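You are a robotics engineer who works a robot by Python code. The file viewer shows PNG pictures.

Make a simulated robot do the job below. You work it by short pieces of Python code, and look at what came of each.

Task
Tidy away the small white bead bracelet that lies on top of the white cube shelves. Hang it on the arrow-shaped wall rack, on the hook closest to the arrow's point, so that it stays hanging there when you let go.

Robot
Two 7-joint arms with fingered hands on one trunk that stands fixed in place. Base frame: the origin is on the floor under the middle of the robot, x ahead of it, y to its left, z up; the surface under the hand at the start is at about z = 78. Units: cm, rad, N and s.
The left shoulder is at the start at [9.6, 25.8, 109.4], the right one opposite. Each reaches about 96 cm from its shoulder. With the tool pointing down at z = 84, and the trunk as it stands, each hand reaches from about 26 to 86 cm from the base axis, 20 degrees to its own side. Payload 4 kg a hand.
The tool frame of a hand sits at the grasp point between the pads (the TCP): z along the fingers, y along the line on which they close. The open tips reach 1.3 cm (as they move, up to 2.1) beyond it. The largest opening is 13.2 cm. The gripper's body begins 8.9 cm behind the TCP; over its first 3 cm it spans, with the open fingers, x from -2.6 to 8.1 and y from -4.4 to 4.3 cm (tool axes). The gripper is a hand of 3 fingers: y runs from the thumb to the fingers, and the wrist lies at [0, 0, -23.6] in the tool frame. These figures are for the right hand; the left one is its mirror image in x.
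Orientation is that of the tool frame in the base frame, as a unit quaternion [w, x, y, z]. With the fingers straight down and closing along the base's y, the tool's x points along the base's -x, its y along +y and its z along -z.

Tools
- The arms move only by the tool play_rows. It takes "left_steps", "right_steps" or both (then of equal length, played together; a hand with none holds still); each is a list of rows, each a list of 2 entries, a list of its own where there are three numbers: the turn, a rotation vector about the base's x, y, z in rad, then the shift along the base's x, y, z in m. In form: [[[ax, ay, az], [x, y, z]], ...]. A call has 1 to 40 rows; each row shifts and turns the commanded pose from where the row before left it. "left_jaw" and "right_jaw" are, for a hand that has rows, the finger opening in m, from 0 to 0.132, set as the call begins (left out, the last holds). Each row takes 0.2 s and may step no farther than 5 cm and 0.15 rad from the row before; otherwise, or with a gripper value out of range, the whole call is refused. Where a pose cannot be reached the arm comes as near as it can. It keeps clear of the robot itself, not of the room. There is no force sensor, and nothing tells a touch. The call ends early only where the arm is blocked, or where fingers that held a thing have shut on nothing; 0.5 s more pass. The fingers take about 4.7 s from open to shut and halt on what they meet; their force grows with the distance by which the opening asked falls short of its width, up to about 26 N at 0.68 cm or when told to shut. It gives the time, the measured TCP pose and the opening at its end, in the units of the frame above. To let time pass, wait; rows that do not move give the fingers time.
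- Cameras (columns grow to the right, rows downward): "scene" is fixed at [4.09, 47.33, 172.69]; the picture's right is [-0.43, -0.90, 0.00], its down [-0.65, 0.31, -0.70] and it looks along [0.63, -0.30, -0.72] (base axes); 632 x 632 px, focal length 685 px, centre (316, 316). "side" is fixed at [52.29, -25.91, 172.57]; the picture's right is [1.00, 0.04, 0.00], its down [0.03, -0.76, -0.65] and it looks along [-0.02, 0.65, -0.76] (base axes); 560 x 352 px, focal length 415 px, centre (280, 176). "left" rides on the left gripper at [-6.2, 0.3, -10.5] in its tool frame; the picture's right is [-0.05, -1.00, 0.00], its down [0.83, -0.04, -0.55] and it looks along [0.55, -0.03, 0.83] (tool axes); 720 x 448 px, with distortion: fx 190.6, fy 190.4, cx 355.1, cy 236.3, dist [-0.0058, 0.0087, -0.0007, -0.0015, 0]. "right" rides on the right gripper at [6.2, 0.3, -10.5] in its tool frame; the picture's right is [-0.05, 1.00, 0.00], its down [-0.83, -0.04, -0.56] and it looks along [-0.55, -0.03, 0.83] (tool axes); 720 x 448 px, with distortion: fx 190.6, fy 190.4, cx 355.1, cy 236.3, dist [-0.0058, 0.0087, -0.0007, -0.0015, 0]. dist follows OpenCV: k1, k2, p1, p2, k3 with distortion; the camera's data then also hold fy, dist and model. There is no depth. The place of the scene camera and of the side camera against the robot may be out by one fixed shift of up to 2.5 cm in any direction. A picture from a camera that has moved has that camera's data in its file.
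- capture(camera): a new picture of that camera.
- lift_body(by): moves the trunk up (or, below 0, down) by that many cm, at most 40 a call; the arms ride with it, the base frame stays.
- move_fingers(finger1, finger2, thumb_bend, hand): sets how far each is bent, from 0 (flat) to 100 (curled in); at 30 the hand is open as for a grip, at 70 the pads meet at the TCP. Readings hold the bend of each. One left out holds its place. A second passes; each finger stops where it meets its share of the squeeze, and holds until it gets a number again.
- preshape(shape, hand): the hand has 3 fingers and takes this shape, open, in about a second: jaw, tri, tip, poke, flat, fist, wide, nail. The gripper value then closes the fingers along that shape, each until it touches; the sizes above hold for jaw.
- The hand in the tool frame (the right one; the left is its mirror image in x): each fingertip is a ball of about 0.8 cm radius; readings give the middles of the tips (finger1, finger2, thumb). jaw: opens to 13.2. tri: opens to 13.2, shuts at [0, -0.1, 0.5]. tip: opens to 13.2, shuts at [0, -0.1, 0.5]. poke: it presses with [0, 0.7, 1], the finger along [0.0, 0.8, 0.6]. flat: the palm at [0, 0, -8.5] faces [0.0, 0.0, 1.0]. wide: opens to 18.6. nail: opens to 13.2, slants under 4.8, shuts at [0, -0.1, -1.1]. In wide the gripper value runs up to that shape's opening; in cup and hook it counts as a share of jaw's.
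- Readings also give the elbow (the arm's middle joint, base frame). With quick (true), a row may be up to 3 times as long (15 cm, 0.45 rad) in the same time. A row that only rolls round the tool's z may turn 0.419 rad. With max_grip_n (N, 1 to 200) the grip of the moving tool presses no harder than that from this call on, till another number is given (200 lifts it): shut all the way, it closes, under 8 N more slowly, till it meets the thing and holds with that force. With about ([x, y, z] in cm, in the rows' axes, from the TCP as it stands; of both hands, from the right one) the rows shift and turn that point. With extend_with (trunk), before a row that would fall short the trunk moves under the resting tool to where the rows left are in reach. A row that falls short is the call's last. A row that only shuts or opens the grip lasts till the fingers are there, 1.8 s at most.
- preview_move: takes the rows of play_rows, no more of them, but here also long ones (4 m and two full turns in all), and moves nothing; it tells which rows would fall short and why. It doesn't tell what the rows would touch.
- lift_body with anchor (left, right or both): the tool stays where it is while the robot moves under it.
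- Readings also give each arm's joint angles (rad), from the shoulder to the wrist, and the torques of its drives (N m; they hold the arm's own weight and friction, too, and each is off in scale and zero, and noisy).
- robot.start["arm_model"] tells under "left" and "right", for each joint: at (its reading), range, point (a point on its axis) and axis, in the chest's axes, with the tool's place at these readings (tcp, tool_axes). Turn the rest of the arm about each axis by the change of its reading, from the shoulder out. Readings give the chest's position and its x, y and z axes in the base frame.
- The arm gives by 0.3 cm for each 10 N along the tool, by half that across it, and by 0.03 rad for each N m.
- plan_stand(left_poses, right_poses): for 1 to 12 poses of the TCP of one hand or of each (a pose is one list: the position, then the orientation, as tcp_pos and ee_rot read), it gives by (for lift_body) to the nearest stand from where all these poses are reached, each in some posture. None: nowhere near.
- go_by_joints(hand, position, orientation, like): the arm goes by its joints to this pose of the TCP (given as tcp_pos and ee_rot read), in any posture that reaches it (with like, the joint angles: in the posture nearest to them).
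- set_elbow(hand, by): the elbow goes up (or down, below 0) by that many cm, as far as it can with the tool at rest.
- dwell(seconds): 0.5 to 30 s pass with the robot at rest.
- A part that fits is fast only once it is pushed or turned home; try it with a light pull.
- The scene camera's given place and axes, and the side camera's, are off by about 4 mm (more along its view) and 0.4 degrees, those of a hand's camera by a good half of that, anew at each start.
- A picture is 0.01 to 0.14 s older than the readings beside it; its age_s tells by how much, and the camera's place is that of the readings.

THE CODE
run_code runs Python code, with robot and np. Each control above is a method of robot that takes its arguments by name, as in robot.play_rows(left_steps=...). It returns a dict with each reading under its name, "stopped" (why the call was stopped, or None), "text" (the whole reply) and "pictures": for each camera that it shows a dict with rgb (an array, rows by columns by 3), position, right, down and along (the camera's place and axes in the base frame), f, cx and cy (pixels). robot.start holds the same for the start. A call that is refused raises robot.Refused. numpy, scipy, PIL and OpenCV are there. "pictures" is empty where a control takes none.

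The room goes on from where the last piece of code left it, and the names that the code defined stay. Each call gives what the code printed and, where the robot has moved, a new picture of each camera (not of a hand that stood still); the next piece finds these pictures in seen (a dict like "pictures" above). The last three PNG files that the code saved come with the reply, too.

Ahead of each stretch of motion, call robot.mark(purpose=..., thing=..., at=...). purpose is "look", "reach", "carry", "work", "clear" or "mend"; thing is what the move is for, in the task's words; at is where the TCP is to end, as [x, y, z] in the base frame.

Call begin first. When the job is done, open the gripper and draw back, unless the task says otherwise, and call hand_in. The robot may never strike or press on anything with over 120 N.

Request:
begin()

```text
The code runs in /workdir/runs/start0.
t: 0.0
left_tcp_pos: [44.5, 51.98, 127.32]
left_ee_rot: [-0.001, 0.0, 1.0, -0.001]
left_width: 13.2
left_shape: jaw
left_bend: [30.0, 30.0, 30.0]
left_fingertips: [[-1.18, 7.31, 0.5], [1.28, 7.4, 0.43], [0.03, -7.51, 0.4]]
left_joint angles: [0.337, 2.335, 0.164, 1.194, -0.885, 2.014, -1.751]
left_joint torques: [8.39, 14.08, 6.95, -4.92, 0.64, -0.06, -0.08]
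left_elbow: [10.96, 50.14, 133.57]
right_tcp_pos: [41.41, 1.79, 131.61]
right_ee_rot: [-0.001, 0.0, 1.0, 0.0]
right_width: 13.2
right_shape: jaw
right_bend: [30.0, 30.0, 30.0]
right_fingertips: [[1.14, 7.4, 0.52], [-1.25, 7.34, 0.55], [0.02, -7.46, 0.41]]
right_joint angles: [2.786, 0.211, -1.401, 1.361, 2.494, -2.009, -0.113]
right_joint torques: [15.57, 3.95, 4.08, -5.22, -0.59, 0.09, 0.03]
right_elbow: [29.06, -29.95, 137.39]
trunk travel left (down, up): [-14.0, 32.2]
chest position: [6.23, 0.17, 110.27]
chest axes: [[0.9644, -0.0007, -0.2645], [0.0002, 1.0, -0.0019], [0.2645, 0.0018, 0.9644]]
at 0 s; pictures: scene, right, left, side
```

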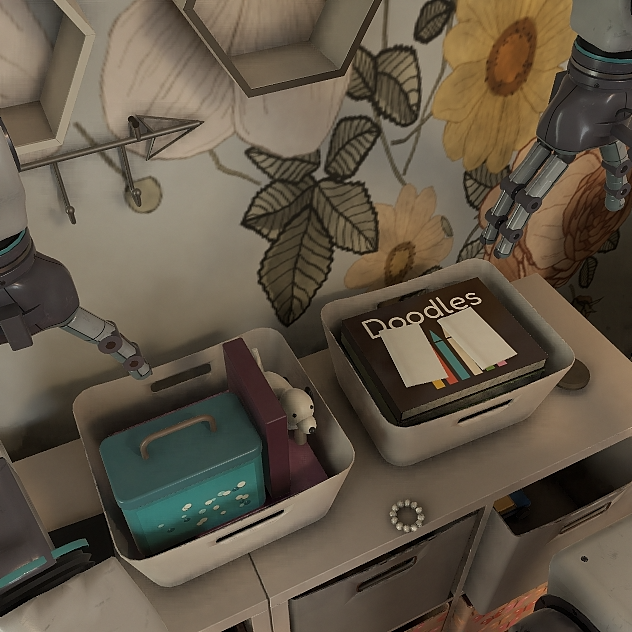

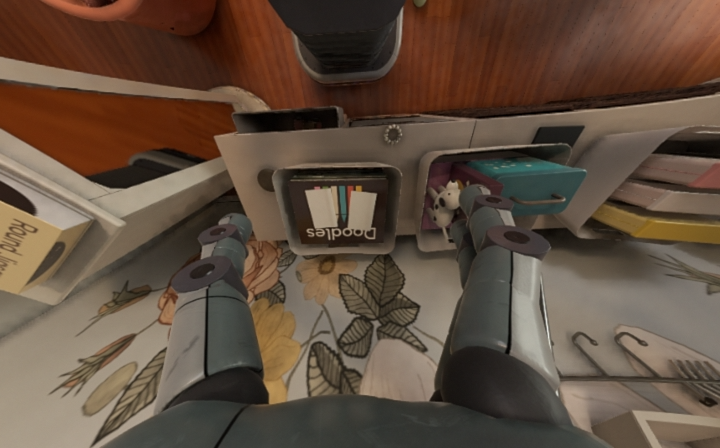

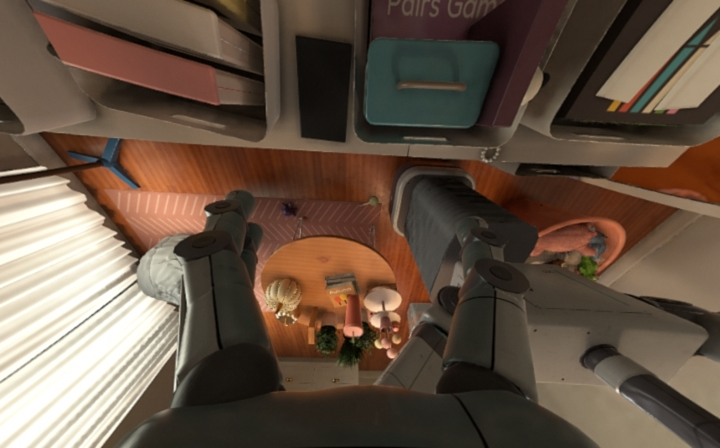

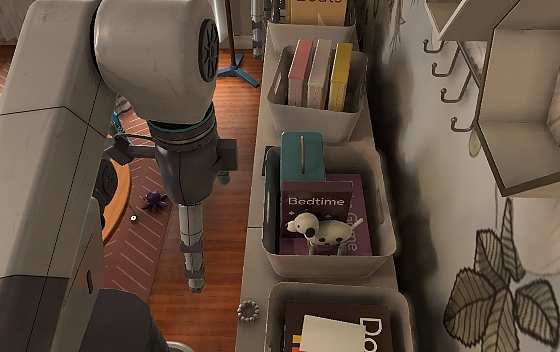

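```python
from PIL import Image
import cv2, json
st=robot.start
print(st.keys())
P=st['pictures']
for k,v in P.items():
    print(k,{a:(b if a!='rgb' else b.shape) for a,b in v.items()})
def crop(p,box,s,name):
    im=Image.fromarray(p['rgb']).crop(box)
    im=im.resize((im.width*s,im.height*s),Image.BICUBIC); im.save(name)
crop(P['scene'],(0,80,240,250),5,'a.png')
crop(P['side'],(400,0,540,170),6,'b.png')
crop(P['scene'],(370,480,450,560),10,'c.png')
print(st['arm_model'])
```

```text
dict_keys(['stopped', 'text', 't', 'left_tcp_pos', 'left_ee_rot', 'left_width', 'left_shape', 'left_bend', 'left_fingertips', 'left_joint angles', 'left_joint torques', 'left_elbow', 'right_tcp_pos', 'right_ee_rot', 'right_width', 'right_shape', 'right_bend', 'right_fingertips', 'right_joint angles', 'right_joint torques', 'right_elbow', 'trunk travel left (down, up)', 'chest position', 'chest axes', 'pictures', 'arm_model'])
scene {'position': array([  4.09,  47.33, 172.69]), 'right': array([-0.4273, -0.9041,  0.    ]), 'down': array([-0.647 ,  0.3058, -0.6985]), 'along': array([ 0.6315, -0.2985, -0.7156]), 'f': 685.0, 'cx': 316.0, 'cy': 316.0, 'age_s': 0.109, 'rgb': (632, 632, 3)}
right {'position': array([ 35.22,   2.23, 141.89]), 'right': array([ 0.0523,  0.9987, -0.0014]), 'down': array([ 0.8316, -0.0427,  0.5539]), 'along': array([ 0.553 , -0.0301, -0.8327]), 'f': 190.6, 'cx': 355.1, 'cy': 236.3, 'fy': 190.4, 'dist': array([-0.0058,  0.0087, -0.0007, -0.0015,  0.    ]), 'model': 'radial', 'age_s': 0.028, 'rgb': (448, 720, 3)}
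left {'position': array([ 50.82,  52.3 , 137.69]), 'right': array([ 5.040e-02, -9.988e-01, -1.000e-04]), 'down': array([-0.8307, -0.042 ,  0.5552]), 'along': array([-0.5545, -0.028 , -0.8318]), 'f': 190.6, 'cx': 355.1, 'cy': 236.3, 'fy': 190.4, 'dist': array([-0.0058,  0.0087, -0.0007, -0.0015,  0.    ]), 'model': 'radial', 'age_s': 0.025, 'rgb': (448, 720, 3)}
side {'position': array([ 52.29, -25.91, 172.57]), 'right': array([0.9993, 0.0362, 0.    ]), 'down': array([ 0.0275, -0.7599, -0.6494]), 'along': array([-0.0235,  0.649 , -0.7604]), 'f': 415.0, 'cx': 280.0, 'cy': 176.0, 'age_s': 0.062, 'rgb': (352, 560, 3)}
{'left': {'at': [0.33755, 2.33543, 0.16424, 1.19398, -0.88471, 2.01341, -1.74969], 'range': [[-1.15192, 2.96706], [-0.40143, 2.56563], [-2.56563, 2.56563], [0.03491, 2.51327], [-2.86234, 2.86234], [-2.00713, 2.00713], [-3.00197, 3.00197]], 'point': [[3.55, 18.26, 0.04], [3.55, 25.61, 0.06], [1.18, 32.95, 6.72], [-1.53, 49.72, 23.65], [5.61, 53.86, 32.81], [25.52, 51.49, 49.58], [26.99, 51.51, 44.28]], 'axis': [[0.0005, -1.0, -0.0018], [0.9423, -0.0001, 0.3347], [0.2321, -0.7203, -0.6537], [0.392, 0.6843, -0.6149], [-0.7423, -0.1595, -0.6507], [-0.1721, 0.9841, -0.0449], [-0.2672, -0.0028, 0.9636]], 'slides': [False, False, False, False, False, False, False], 'tcp': [31.84, 51.56, 26.8], 'tool_axes': [[-0.9636, 0.0001, -0.2672], [-0.0006, 1.0, 0.0027], [0.2672, 0.0028, -0.9636]]}, 'right': {'at': [2.7852, 0.21153, -1.40167, 1.36205, 2.49425, -2.00887, -0.11362], 'range': [[-1.15192, 2.96706], [-0.40143, 2.56563], [-2.56563, 2.56563], [0.03491, 2.51327], [-2.86234, 2.86234], [-2.00713, 2.00713], [-3.00197, 3.00197]], 'point': [[3.57, -18.67, -0.02], [3.57, -26.02, -0.04], [7.02, -28.18, 9.31], [14.77, -30.17, 31.91], [15.69, -20.75, 39.8], [21.55, 1.27, 52.64], [23.01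, 1.28, 47.34]], 'axis': [[0.0005, -1.0, -0.0018], [0.9385, 0.0011, -0.3453], [0.3377, -0.2115, 0.9172], [-0.9372, -0.1656, 0.3069], [-0.015, 0.8985, 0.4388], [0.9577, -0.1131, 0.2645], [0.2665, 0.003, -0.9638]], 'slides': [False, False, False, False, False, False, False], 'tcp': [27.85, 1.34, 29.86], 'tool_axes': [[-0.9638, -0.0002, -0.2665], [-0.001, 1.0, 0.0028], [0.2665, 0.003, -0.9638]]}}
at 0 s; pictures: a.png, b.png, c.png
```

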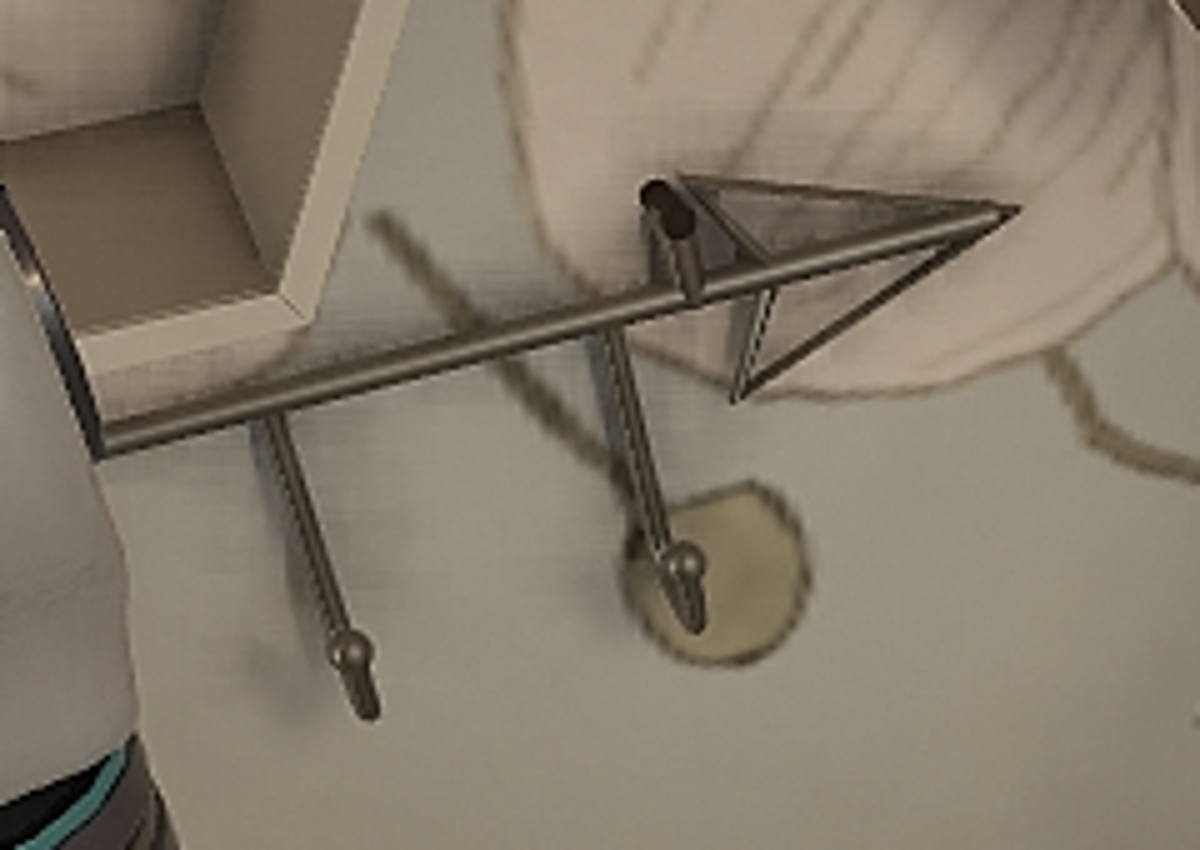

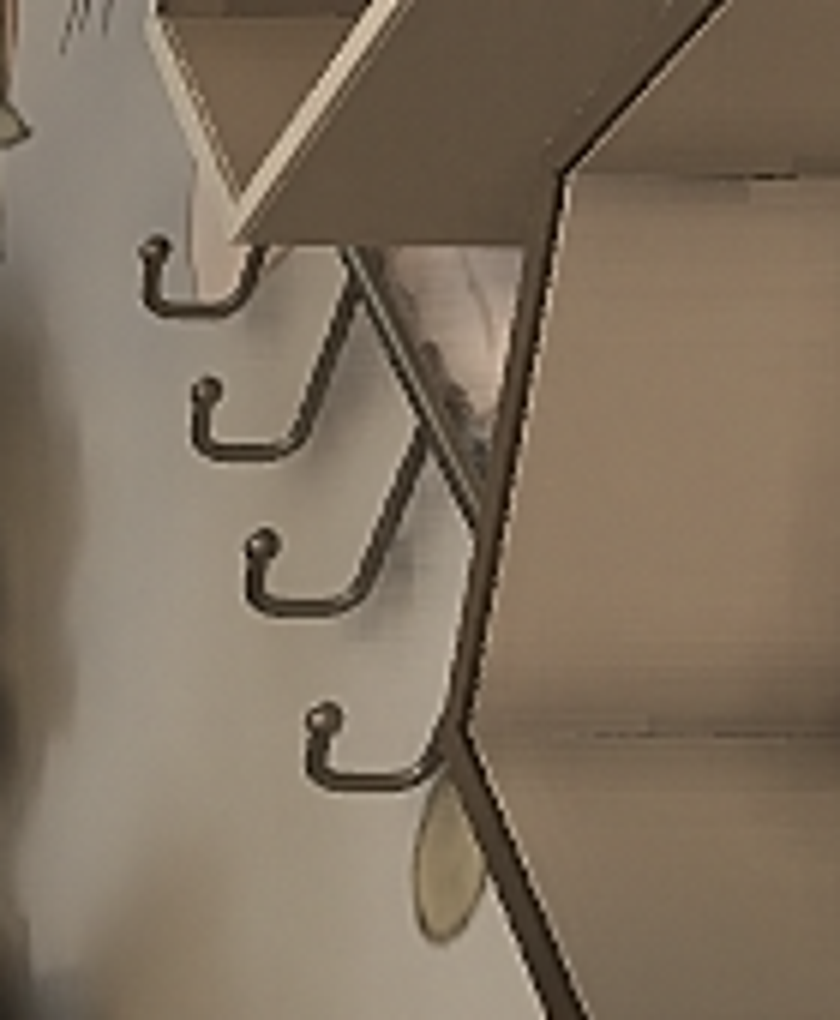

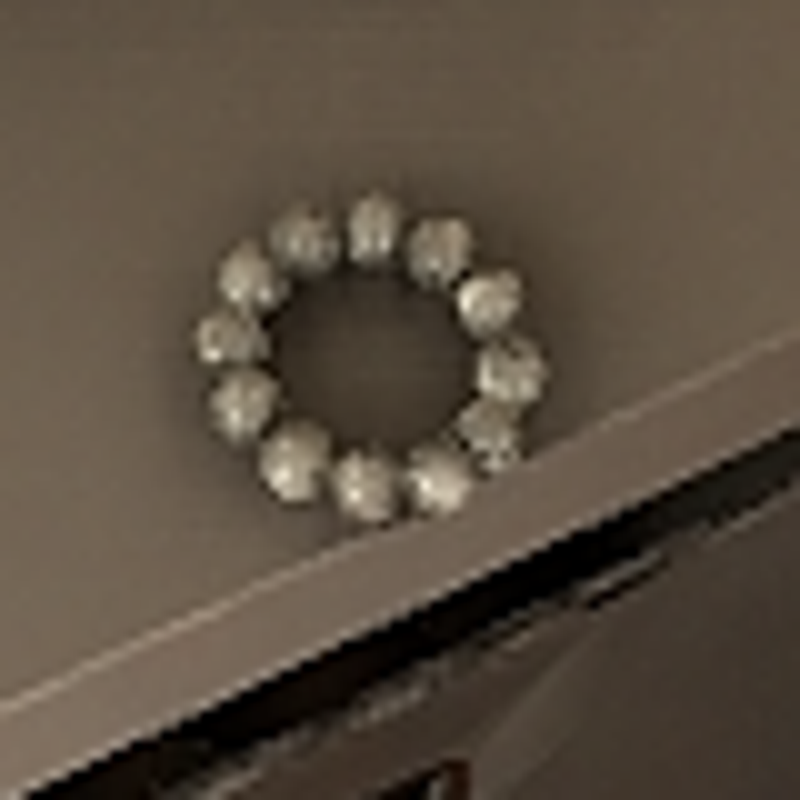

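```python
crop(P['side'],(218,280,278,340),12,'a.png')
crop(P['right'],(363,104,423,164),12,'b.png')
crop(P['left'],(460,125,520,185),12,'c.png')
```

```text
at 0 s; pictures: a.png, b.png, c.png
```

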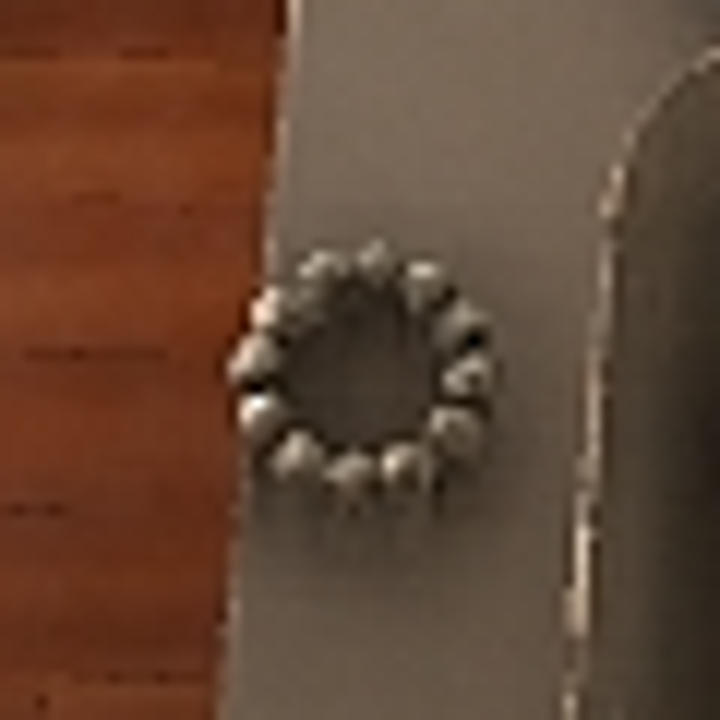

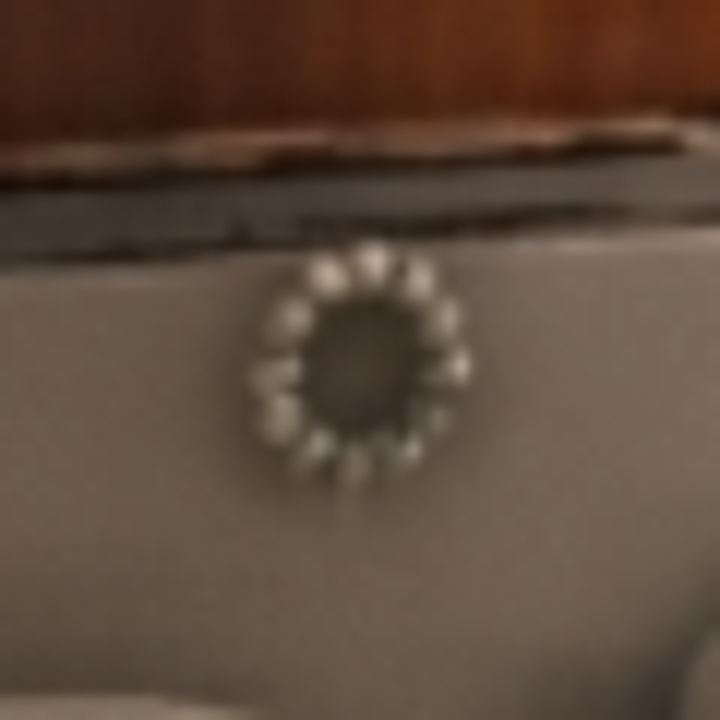

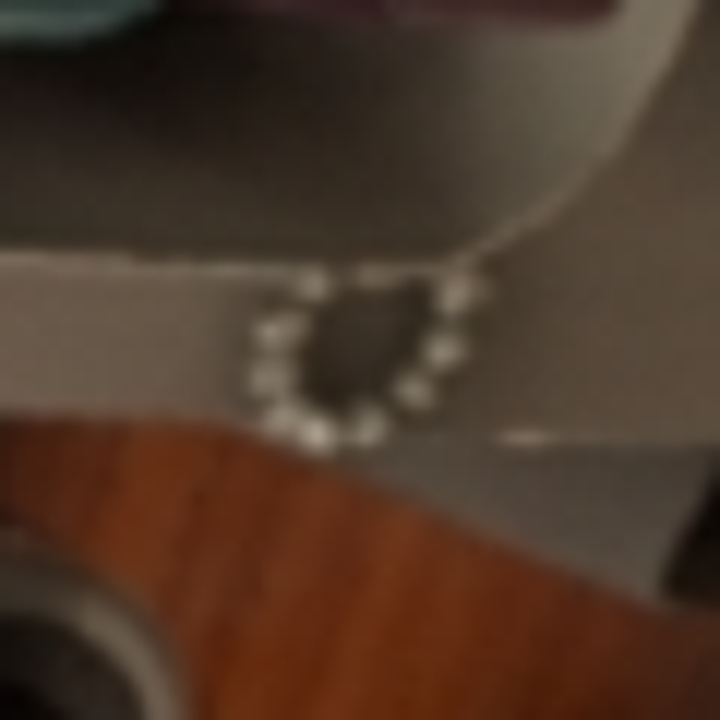

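```python
crop(P['right'],(540,310,720,448),6,'a.png')
crop(P['scene'],(0,0,632,632),2,'b.png')
crop(P['side'],(0,0,560,352),2,'c.png')
```

```text
at 0 s; pictures: a.png, b.png, c.png
```

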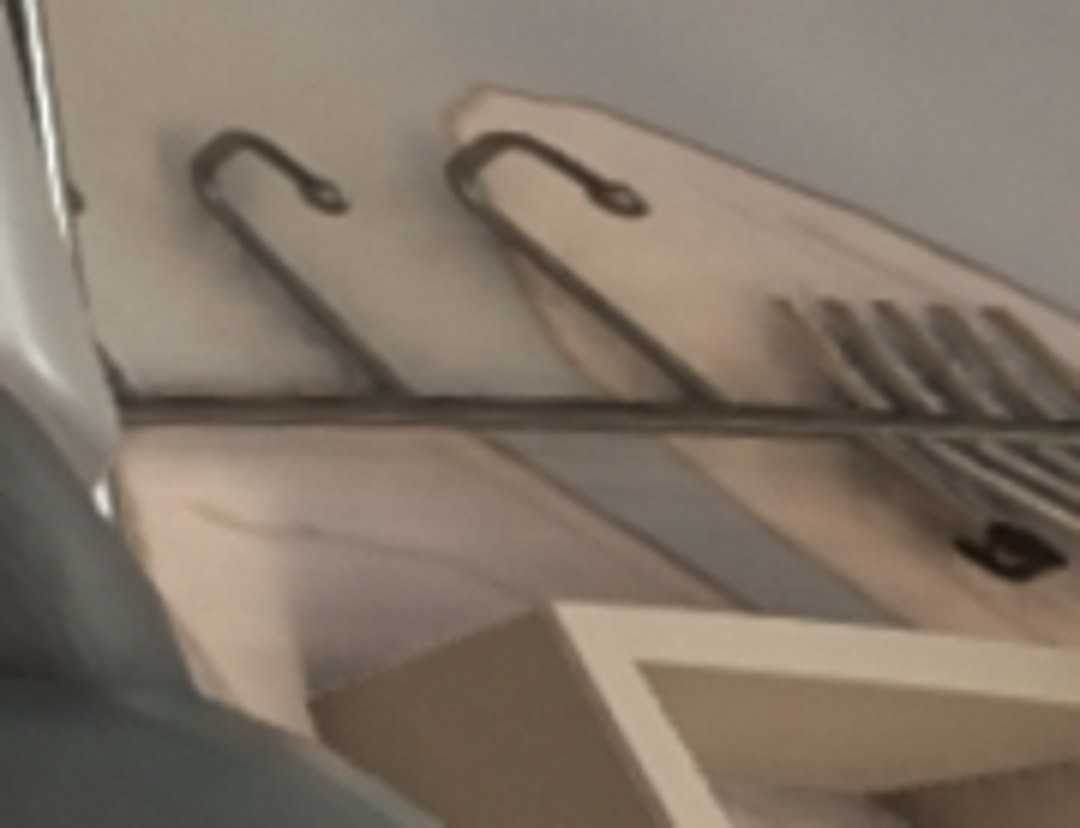

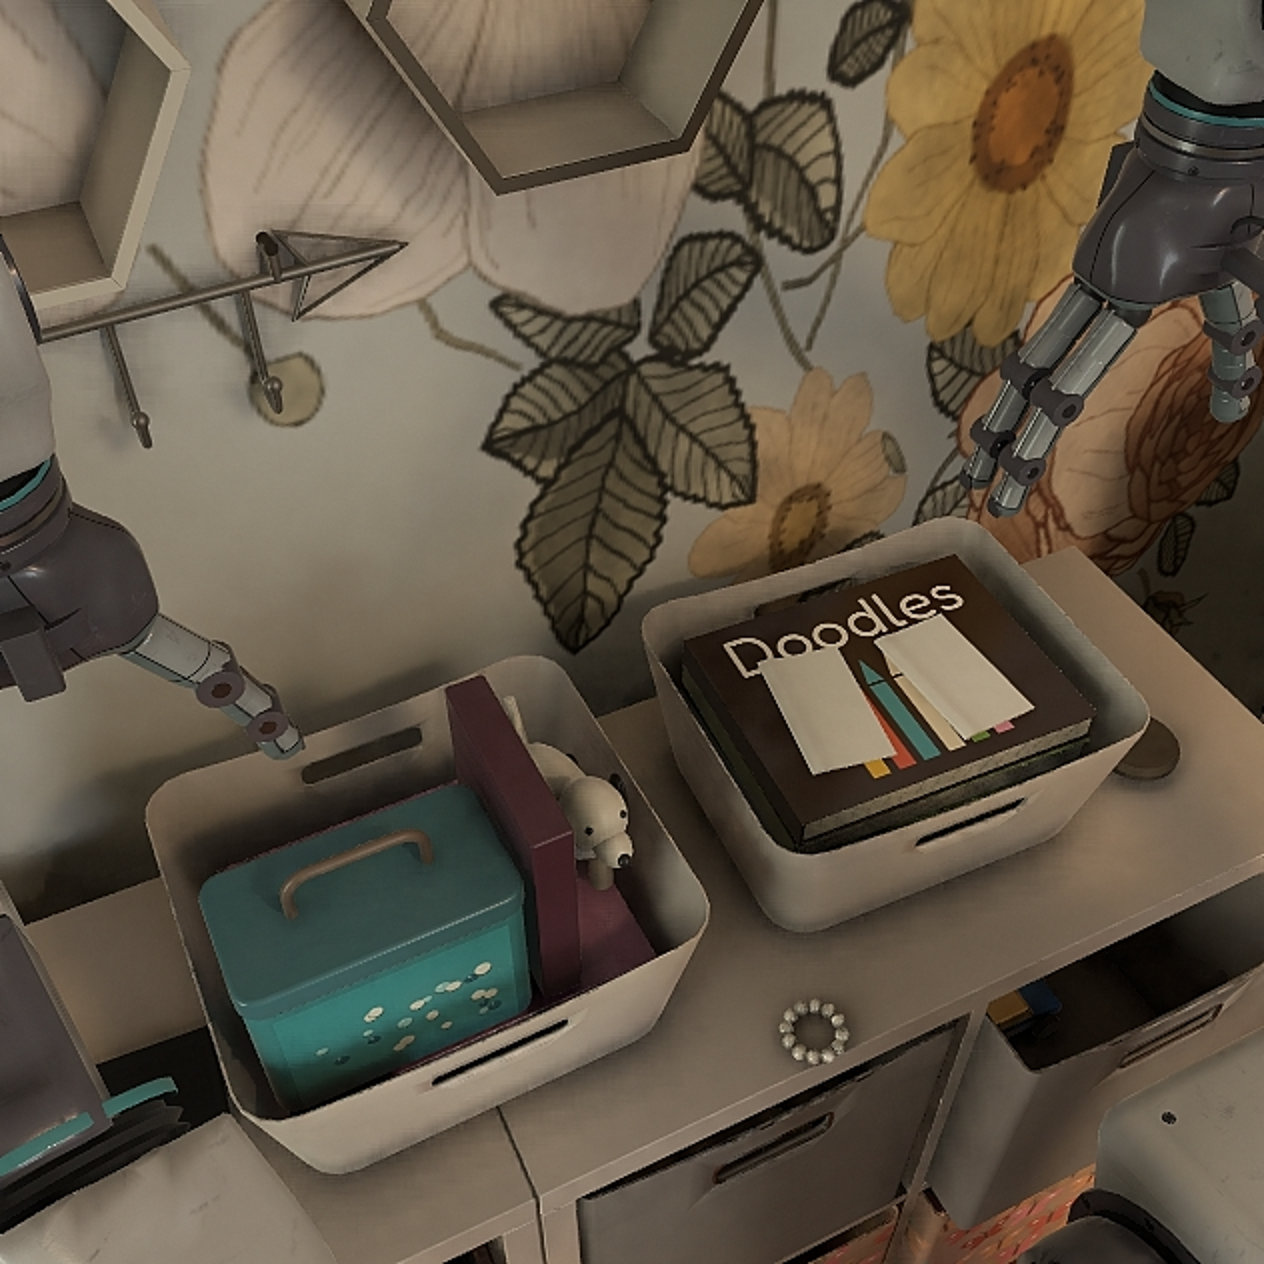

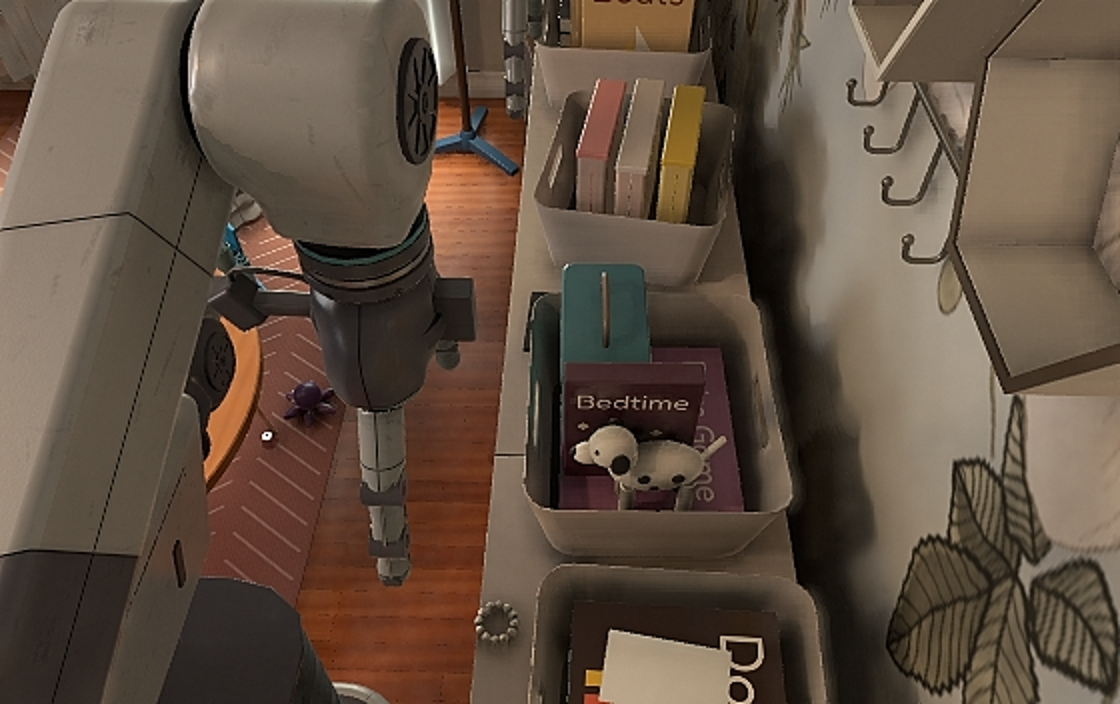

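```python
from scipy.spatial.transform import Rotation as Rot
from scipy.optimize import least_squares
np.set_printoptions(precision=2,suppress=True,linewidth=150)
def axes(p): return np.array([p['right'],p['down'],p['along']],float)
def ray(p,uv):
    if 'dist' in p:
        K=np.array([[p['f'],0,p['cx']],[0,p['fy'],p['cy']],[0,0,1]])
        xy=cv2.undistortPointsIter(np.array([[uv]],float),K,np.array(p['dist'],float),None,None,(3,100,1e-9))[0,0]
    else: xy=np.array([(uv[0]-p['cx'])/p['f'],(uv[1]-p['cy'])/p['f']])
    d=np.array([xy[0],xy[1],1])@axes(p)
    return np.array(p['position'],float),d/np.linalg.norm(d)
def proj(p,X):
    X=np.atleast_2d(X).astype(float)
    c=(X-p['position'])@axes(p).T
    x=c[:,0]/c[:,2];y=c[:,1]/c[:,2]
    if 'dist' in p:
        k1,k2,p1,p2,k3=p['dist'];r=x*x+y*y;f=1+k1*r+k2*r*r
        x,y=x*f+2*p1*x*y+p2*(r+2*x*x),y*f+p1*(r+2*y*y)+2*p2*x*y
    return np.stack([p['f']*x+p['cx'],p.get('fy',p['f'])*y+p['cy']],1).squeeze()
def tri(rs):
    A=np.zeros((3,3));b=np.zeros(3)
    for o,d in rs:
        M=np.eye(3)-np.outer(d,d);A+=M;b+=M@o
    X=np.linalg.solve(A,b)
    return X,np.array([np.linalg.norm(np.cross(X-o,d)) for o,d in rs])
def onpl(r,ax,v):
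    o,d=r;return o+d*(v-o[ax])/d[ax]
br={'scene':(370+37.0,480+35.8),'side':(218+362/12,280+367/12),'right':(363+364/12,104+367/12),'left':(460+360/12,125+345/12)}
R={k:ray(P[k],v) for k,v in br.items()}
print('all',tri(list(R.values())))
print('fixed',tri([R['scene'],R['side']]))
print('hands',tri([R['left'],R['right']]))
for k in R: print(k,onpl(R[k],2,78.6))
hs={1:(400+324/6,718/6),2:(400+262/6,545/6),3:(400+207/6,391/6),4:(400+155/6,249/6)}
hc={1:(685/5,80+562/5),2:(351/5,80+650/5)}
hr={3:(540+327/6,310+196/6),4:(540+620/6,310+199/6)}
for i in (1,2): print(i,tri([ray(P['side'],hs[i]),ray(P['scene'],hc[i])]))
for i in (3,4): print(i,tri([ray(P['side'],hs[i]),ray(P['right'],hr[i])]))
def q2R(q): return Rot.from_quat([q[1],q[2],q[3],q[0]]).as_matrix()
for h in ('left','right'):
    T=np.array(st[h+'_fingertips'])@q2R(st[h+'_ee_rot']).T+st[h+'_tcp_pos']
    print(h,T)
    for c in ('scene','side',h): print(c,proj(P[c],T))
```

```text
all (array([42.74, 13.14, 78.77]), array([0.94, 0.82, 0.86, 0.66]))
fixed (array([43.63, 13.23, 77.92]), array([0.29, 0.29]))
hands (array([42.  , 12.99, 78.95]), array([0.15, 0.15]))
scene [43.6  13.62 78.6 ]
side [43.46 12.78 78.6 ]
right [41.9  13.09 78.6 ]
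left [42.09 12.71 78.6 ]
1 (array([ 84.1 ,  36.43, 117.9 ]), array([0.05, 0.05]))
2 (array([ 84.04,  45.42, 117.89]), array([0.07, 0.07]))
3 (array([ 84.3 ,  55.87, 117.57]), array([0.41, 0.41]))
4 (array([ 84.17,  65.61, 117.59]), array([0.42, 0.42]))
left [[ 45.68  59.29 126.8 ]
 [ 43.22  59.38 126.88]
 [ 44.47  44.47 126.94]]
scene [[-36.59 424.57]
 [-34.95 447.77]
 [145.98 373.49]]
side [[263.8   14.12]
 [252.53  13.38]
 [252.86  52.05]]
left [[237.03 202.59]
 [245.74 236.46]
 [467.41 230.77]]
right [[ 40.27   9.19 131.09]
 [ 42.66   9.13 131.06]
 [ 41.39  -5.67 131.2 ]]
scene [[519.61 251.62]
 [504.68 237.05]
 [633.18 203.34]]
side [[198.36 175.49]
 [216.41 176.51]
 [185.98 279.5 ]]
right [[473.75 202.12]
 [462.29 234.66]
 [240.21 229.36]]
at 0 s; pictures: none, as the robot has not moved
```

```python
from PIL import ImageDraw
def cropm(p,box,s,name,pts=(),g=1.0):
    a=p['rgb']
    if g!=1: a=(255*(a/255.)**g).astype(np.uint8)
    im=Image.fromarray(a).crop(box)
    im=im.resize((im.width*s,im.height*s),Image.BICUBIC)
    d=ImageDraw.Draw(im)
    for u,v in np.atleast_2d(pts) if len(pts) else []:
        x,y=(u-box[0])*s,(v-box[1])*s
        d.ellipse((x-3,y-3,x+3,y+3),fill=(255,0,0))
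    if name: im.save(name)
    return im
TL=np.array(st['left_fingertips'])@q2R(st['left_ee_rot']).T+st['left_tcp_pos']
TR=np.array(st['right_fingertips'])@q2R(st['right_ee_rot']).T+st['right_tcp_pos']
cropm(P['scene'],(472,160,632,280),7,'a.png',proj(P['scene'],TR),.7)
cropm(P['scene'],(90,320,180,400),9,'b.png',proj(P['scene'],TL),.7)
i1=cropm(P['side'],(170,160,250,300),7,None,proj(P['side'],TR),.7)
i2=cropm(P['side'],(230,0,290,70),10,None,proj(P['side'],TL),.7)
im=Image.new('RGB',(1160,980));im.paste(i1,(0,0));im.paste(i2,(560,0));im.save('c.png')
```

```text
at 0 s; pictures: a.png, b.png, c.png
```

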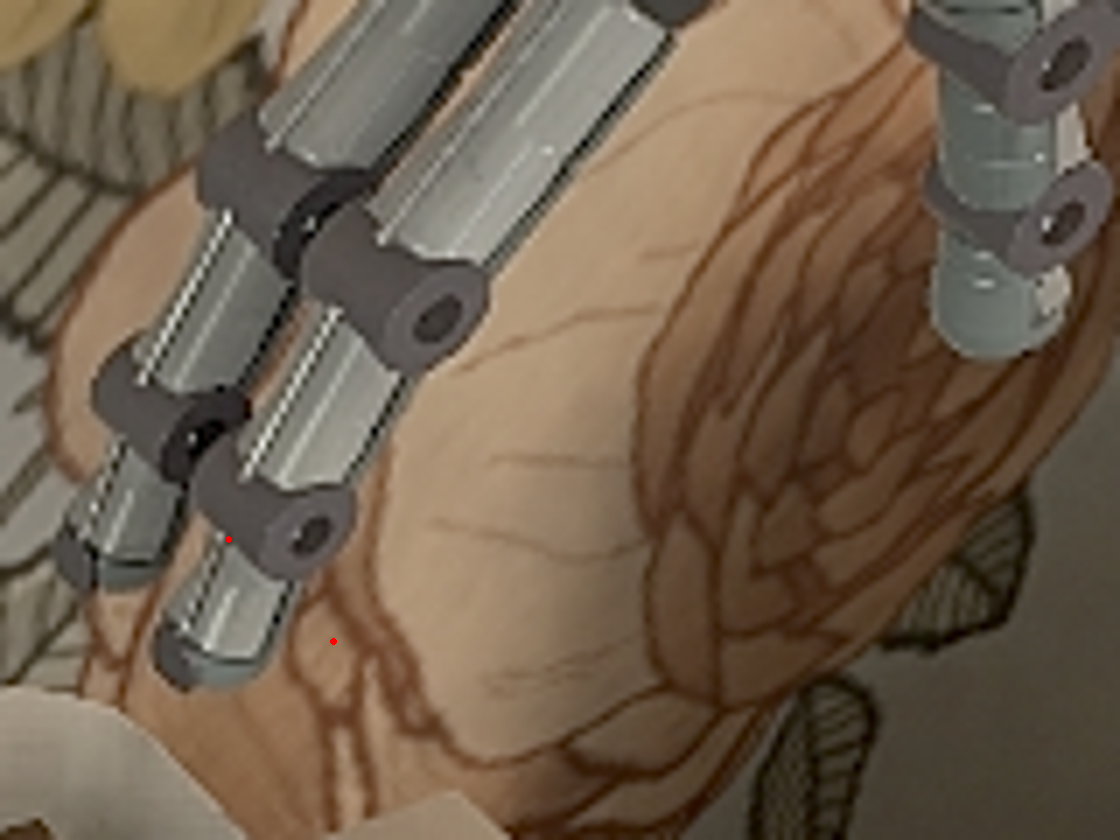

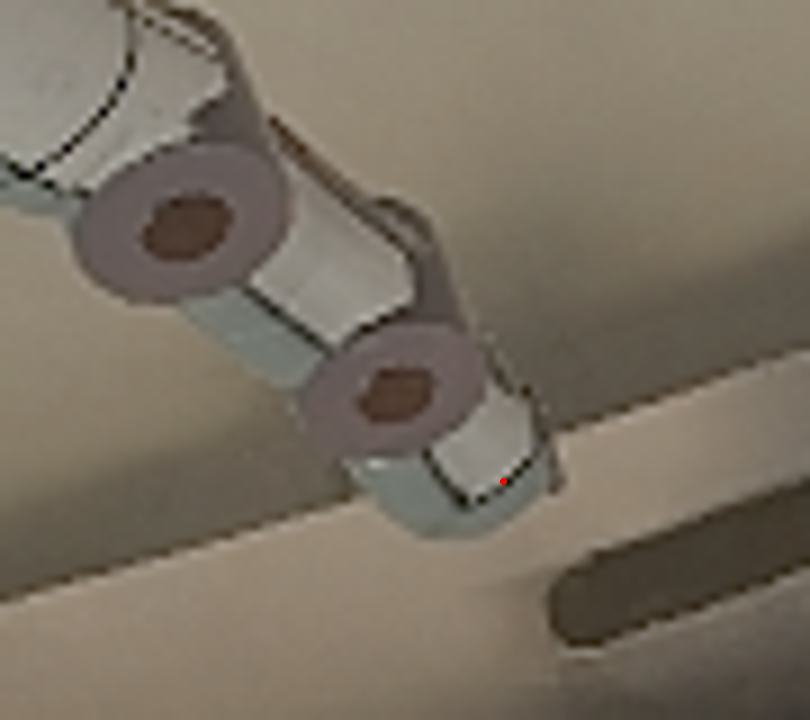

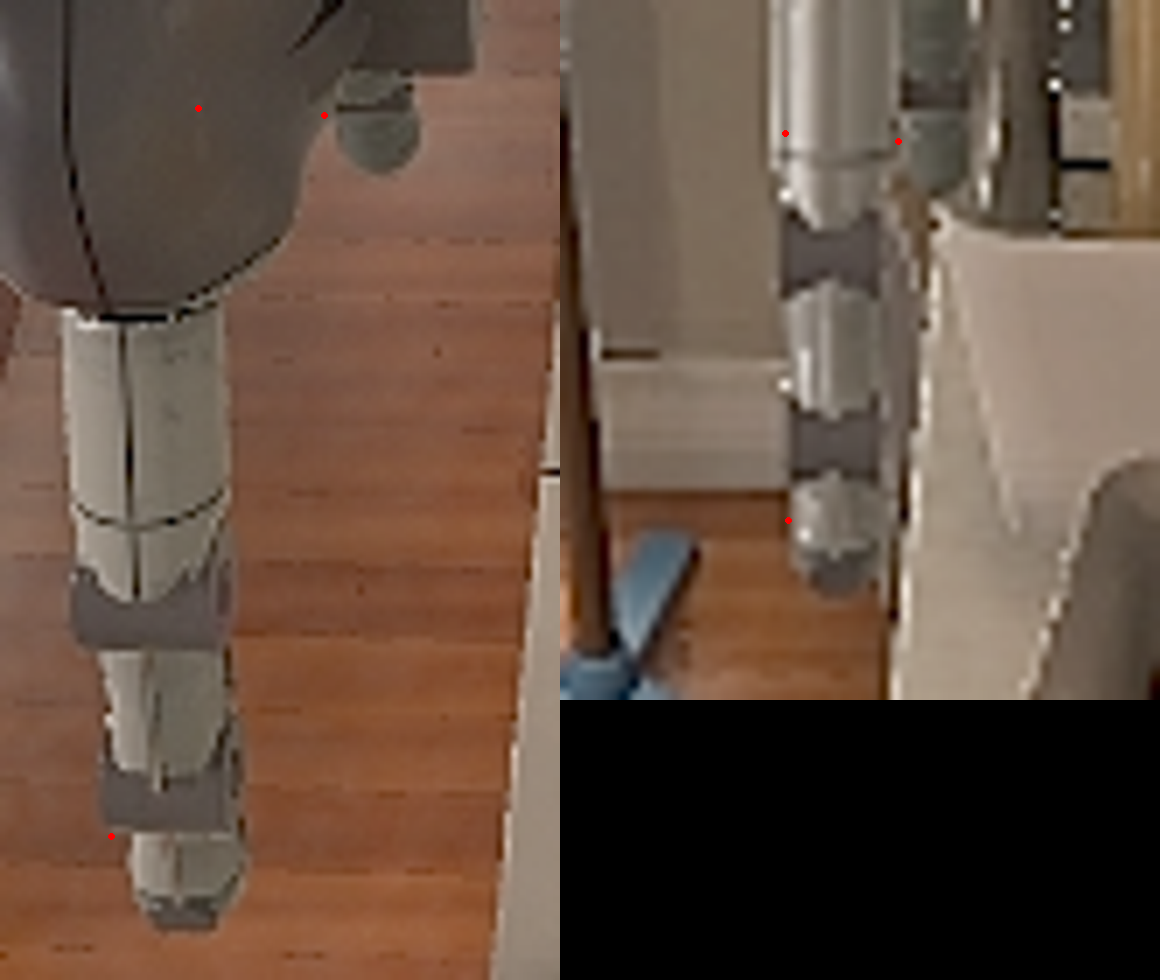

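```python
known=[('scene',TR[0],(472+218/7,160+634/7)),('scene',TR[1],(472+118/7,160+536/7)),('scene',TR[2],(472+992/7,160+298/7)),('scene',TL[2],(90+455/9,320+455/9)),
('side',TR[1],(170+378/7,160+132/7)),('side',TR[2],(170+187/7,160+868/7)),('side',TL[2],(257.6,54.0)),('side',TL[0],(267.5,15.8))]
feats={'br':br,'h1':{'side':hs[1],'scene':hc[1]},'h2':{'side':hs[2],'scene':hc[2]},'h3':{'side':hs[3],'right':hr[3]},'h4':{'side':hs[4],'right':hr[4]}}
cams=['scene','side','right','left']
def adj(p,dp,dr):
    q=dict(p);Rm=Rot.from_rotvec(dr).as_matrix()
    q['position']=np.array(p['position'])+dp
    for k in ('right','down','along'): q[k]=Rm@p[k]
    return q
def unpack(x):
    C={}
    for i,c in enumerate(cams):
        C[c]=adj(P[c],x[3+6*i:6+6*i]+(x[:3] if i<2 else 0),x[6+6*i:9+6*i])
    return C,dict(zip(feats,x[27:].reshape(-1,3)))
def res(x):
    C,F=unpack(x);r=list(x[:3]/1.5)
    for i in range(4):
        r+=list(x[3+6*i:6+6*i]/(0.35 if i<2 else .18));r+=list(x[6+6*i:9+6*i]/(0.005 if i<2 else .003))
    for c,X,uv in known: r+=list((proj(C[c],X)-uv)/1.3)
    for k,o in feats.items():
        for c,uv in o.items(): r+=list((proj(C[c],F[k])-uv)/0.5)
    r+=list((F['h1']-2*F['h2']+F['h3'])/.1)+list((F['h2']-2*F['h3']+F['h4'])/.1)+[(F['h1'][2]-F['h4'][2])/.1]
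    return np.array(r)
x0=np.r_[np.zeros(27),np.concatenate([tri([ray(P[c],uv) for c,uv in o.items()])[0] for o in feats.values()])]
s=least_squares(res,x0);C,F=unpack(s.x);print(s.cost,s.x[:3],s.x[3:27].reshape(4,6)*[1,1,1,57,57,57]);print(F);print(res(s.x)[27:])
X0=s.x.copy()
def fix(p,c):
    i=cams.index(c);return adj(p,X0[3+6*i:6+6*i]+X0[:3],X0[6+6*i:9+6*i])
hy=F['h1'][1]
for n,uv in dict(ball=(324,718),ballL=(306,718),ballR=(342,718),a=(318,760),b=(335,782),c=(400,783),d=(428,770),e=(445,740)).items():
    print(n,onpl(ray(C['side'],(400+uv[0]/6,uv[1]/6)),1,hy))
for n,uv in dict(ball=(262,545),a=(255,585),b=(275,608),c=(335,608),d=(360,592),e=(425,430)).items():
    print(n,onpl(ray(C['side'],(400+uv[0]/6,uv[1]/6)),1,F['h2'][1]))
beads=[(373,228),(440,248),(490,300),(511,370),(491,435),(440,481),(366,485),(295,460),(243,403),(230,338),(250,277),(304,238)]
B=np.array([onpl(ray(C['scene'],(370+u/10,480+v/10)),2,F['br'][2]) for u,v in beads]);print(B,B.mean(0),np.linalg.norm(B-B.mean(0),axis=1),np.degrees(np.arctan2(*(B-B.mean(0))[:,[1,0]].T)))
print('edge',[onpl(ray(C['scene'],uv),2,78.2) for uv in [(370,550.8),(450,513)]])
```

```text
7.717989289587393 [-1.29  0.13  0.77] [[-0.29 -0.12  0.33 -0.05 -0.02 -0.36]
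 [ 0.22  0.13 -0.29 -0.13  0.11 -0.11]
 [ 0.17 -0.04 -0.02 -0.06 -0.1  -0.14]
 [ 0.03  0.02 -0.02  0.03 -0.03  0.02]]
{'br': array([42.23, 12.94, 78.79]), 'h1': array([ 82.75,  35.81, 118.79]), 'h2': array([ 82.72,  44.86, 118.75]), 'h3': array([ 82.66,  53.99, 118.75]), 'h4': array([ 82.55,  63.21, 118.81])}
[ 0.08 -0.05  0.1  -0.12  0.41  0.5  -0.35 -0.31  0.62  0.75 -0.09 -0.53  0.43  0.13  0.69  0.09  0.12  0.05 -0.28 -0.08  0.03  0.37 -0.08 -0.17
  0.26  0.5   0.18 -0.18 -0.1  -0.29 -0.25  0.11 -0.45 -0.63  0.56 -0.15 -0.06  0.41 -0.63  0.32 -0.34  0.74  0.38 -0.58  0.86  0.59 -0.24]
ball [ 82.7   35.81 118.85]
ballL [ 82.13  35.81 118.84]
ballR [ 83.27  35.81 118.87]
a [ 83.08  35.81 117.03]
b [ 83.94  35.81 116.07]
c [ 86.06  35.81 116.09]
d [ 86.77  35.81 116.7 ]
e [ 86.85  35.81 118.02]
ball [ 82.74  44.86 118.72]
a [ 83.01  44.86 116.97]
b [ 84.01  44.86 115.97]
c [ 86.1   44.86 116.02]
d [ 86.74  44.86 116.76]
e [ 86.67  44.86 123.55]
[[44.08 11.78 78.79]
 [43.35 11.03 78.79]
 [42.27 10.8  78.79]
 [41.15 11.13 78.79]
 [40.37 11.96 78.79]
 [40.07 13.03 78.79]
 [40.49 14.06 78.79]
 [41.29 14.81 78.79]
 [42.43 15.04 78.79]
 [43.43 14.68 78.79]
 [44.18 13.9  78.79]
 [44.39 12.82 78.79]] [42.29 12.92 78.79] [2.12 2.16 2.12 2.13 2.15 2.23 2.13 2.14 2.13 2.1  2.13 2.1 ] [ -32.48  -60.78  -90.54 -122.59 -153.37  177.11  147.72  117.9    86.36   57.02   27.32   -2.72]
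edge [array([40.03, 20.48, 78.2 ]), array([40.05,  6.58, 78.2 ])]
at 0 s; pictures: none, as the robot has not moved
```

```python
def rect(p,z,xr=(30,95),yr=(-25,70),s=10):
    xs=np.arange(xr[1],xr[0],-1/s);ys=np.arange(yr[1],yr[0],-1/s)
    X,Y=np.meshgrid(xs,ys,indexing='ij')
    uv=proj(p,np.stack([X.ravel(),Y.ravel(),np.full(X.size,z)],1)).reshape(X.shape+(2,)).astype(np.float32)-0.5
    a=cv2.remap(p['rgb'],uv[...,0],uv[...,1],cv2.INTER_CUBIC)
    a=(255*(a/255.)**.7).astype(np.uint8)
    im=Image.fromarray(a);d=ImageDraw.Draw(im)
    for x in range(xr[0],xr[1],5):
        for y in range(yr[0],yr[1],5):
            u,v=(yr[1]-y)*s,(xr[1]-x)*s
            d.ellipse((u-1,v-1,u+1,v+1),fill=(255,0,0))
            if x%10==0 and y%10==0:d.text((u+2,v+2),f'{x},{y}',fill=(255,255,0))
    return im
def T2(a,b): return tri([ray(C['scene'],np.array(a)/2),ray(C['side'],np.array(b)/2)])
print('book top front',T2((572,832),(565,364)),'back',T2((484,676),(704,364)))
print('dog nose',T2((625,860),(574,452)))
print('hex right bottom front corners',T2((690,150),(1005,393)),T2((498,194),(950,247)))
print('hex left bottom front corner',T2((124,286),(878,81)))
print('handle',T2((355,850),(605,305)))
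for c in ('scene','side','right'): rect(C[c],91).save(c+'.png')
```

```text
book top front (array([ 49.26,  29.38, 105.8 ]), array([0.58, 0.58])) back (array([ 63.67,  29.56, 105.96]), array([0.72, 0.72]))
dog nose (array([50.86, 24.58, 97.19]), array([0.01, 0.01]))
hex right bottom front corners (array([ 77.84,   6.95, 131.71]), array([0.07, 0.07])) (array([ 78.03,  20.42, 131.64]), array([0.12, 0.12]))
hex left bottom front corner (array([ 77.97,  43.61, 131.1 ]), array([0.03, 0.03]))
handle (array([ 54.3 ,  41.07, 103.57]), array([0.41, 0.41]))
at 0 s; pictures: scene.png, side.png, right.png
```

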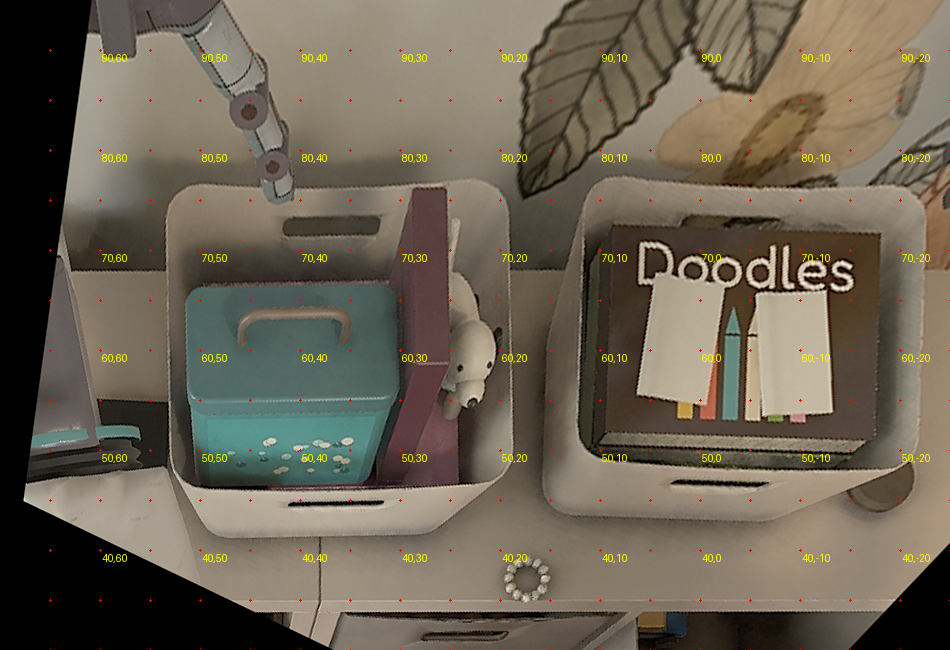

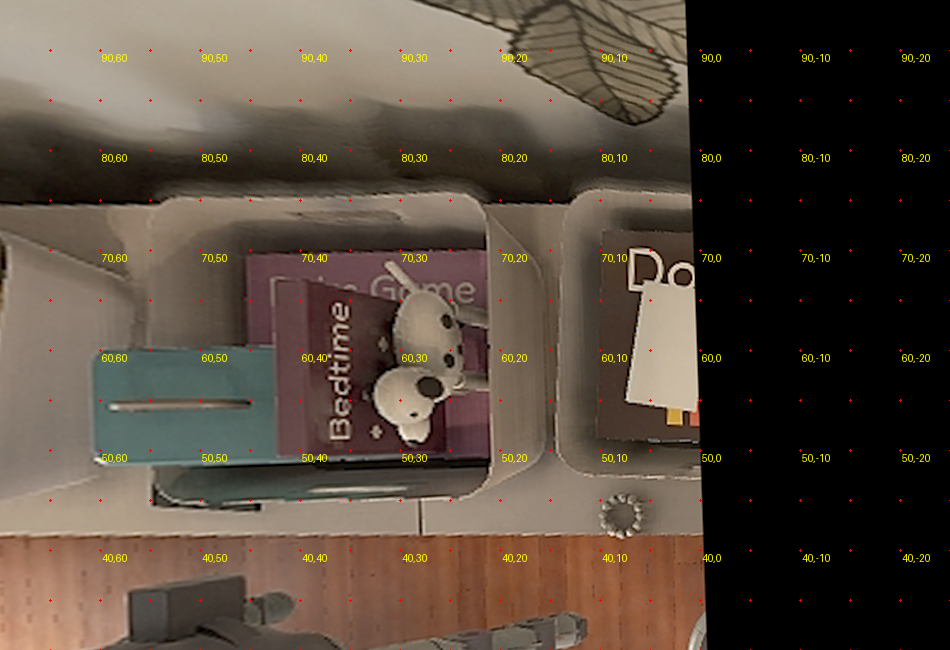

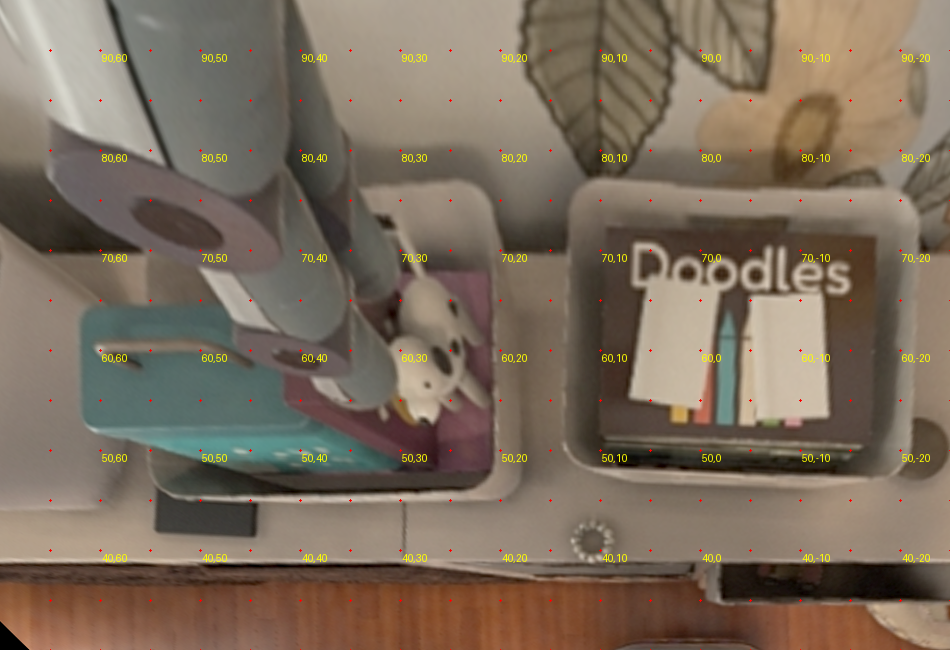

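```python
from scipy.interpolate import CubicSpline, PchipInterpolator
def R2q(R):
    q=Rot.from_matrix(R).as_quat();return [float(q[3]),float(q[0]),float(q[1]),float(q[2])]
R0=np.diag([-1.,1,-1])
def ori(yaw,pitch=0):
    return Rot.from_euler('y',-pitch,degrees=True).as_matrix()@Rot.from_euler('z',yaw,degrees=True).as_matrix()@R0
def ease(n,a=.2):
    t=(np.arange(n)+.5)/n;v=np.minimum(1,np.minimum(t,1-t)/a);s=np.r_[0,np.cumsum(v)];return s/s[-1]
def path(way,ts,n,a=.2):
    W=PchipInterpolator(ts,np.array(way,float))(ease(n,a))
    return [(w[:3],ori(w[3],w[4])) for w in W]
def rows(ps):
    out=[]
    for (p0,r0),(p1,r1) in zip(ps[:-1],ps[1:]):
        out.append([Rot.from_matrix(r1@r0.T).as_rotvec().tolist(),((np.array(p1)-p0)/100).tolist()])
    print('rows',len(out),'max turn',round(max(np.linalg.norm(o[0]) for o in out),3),'max step',round(100*max(np.linalg.norm(o[1]) for o in out),2))
    return out
p1=path([[44.5,51.98,127.32,0,0],[39.5,30,110,70,0],[41.3,15.5,96,122,0],[42.25,12.93,87,132.5,0]],[0,.45,.8,1],22)
r1=rows(p1)
print(robot.preview_move(left_steps=r1)['text'])
rest=[p1[-1],(np.array([42.25,12.93,80]),ori(132.5)),(np.array([41.5,15,96]),ori(135)),(np.array([43,27,111]),ori(150,8)),(np.array([60,34,120]),ori(170,30)),(np.array([78,35.8,122]),ori(180,45)),(np.array([82.5,35.8,118]),ori(180,45))]
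print(robot.preview_move(left_steps=r1+rows(rest))['text'])
print(robot.plan_stand(left_poses=[list(map(float,p))+R2q(R) for p,R in rest])['text'])
```

```text
rows 22 max turn 0.17 max step 3.7
every row is in reach
left fingertips at the last pose, as now bent (base frame): [[35.8, 8.7, 86.7], [37.4, 7.0, 86.6], [47.6, 17.9, 86.7]]
rows 6 max turn 0.517 max step 20.47
every row is in reach
left fingertips at the last pose, as now bent (base frame): [[81.8, 28.3, 116.9], [83.5, 28.3, 118.6], [82.6, 43.2, 117.9]]
by: 0.0
at 0 s; pictures: scene, side
```

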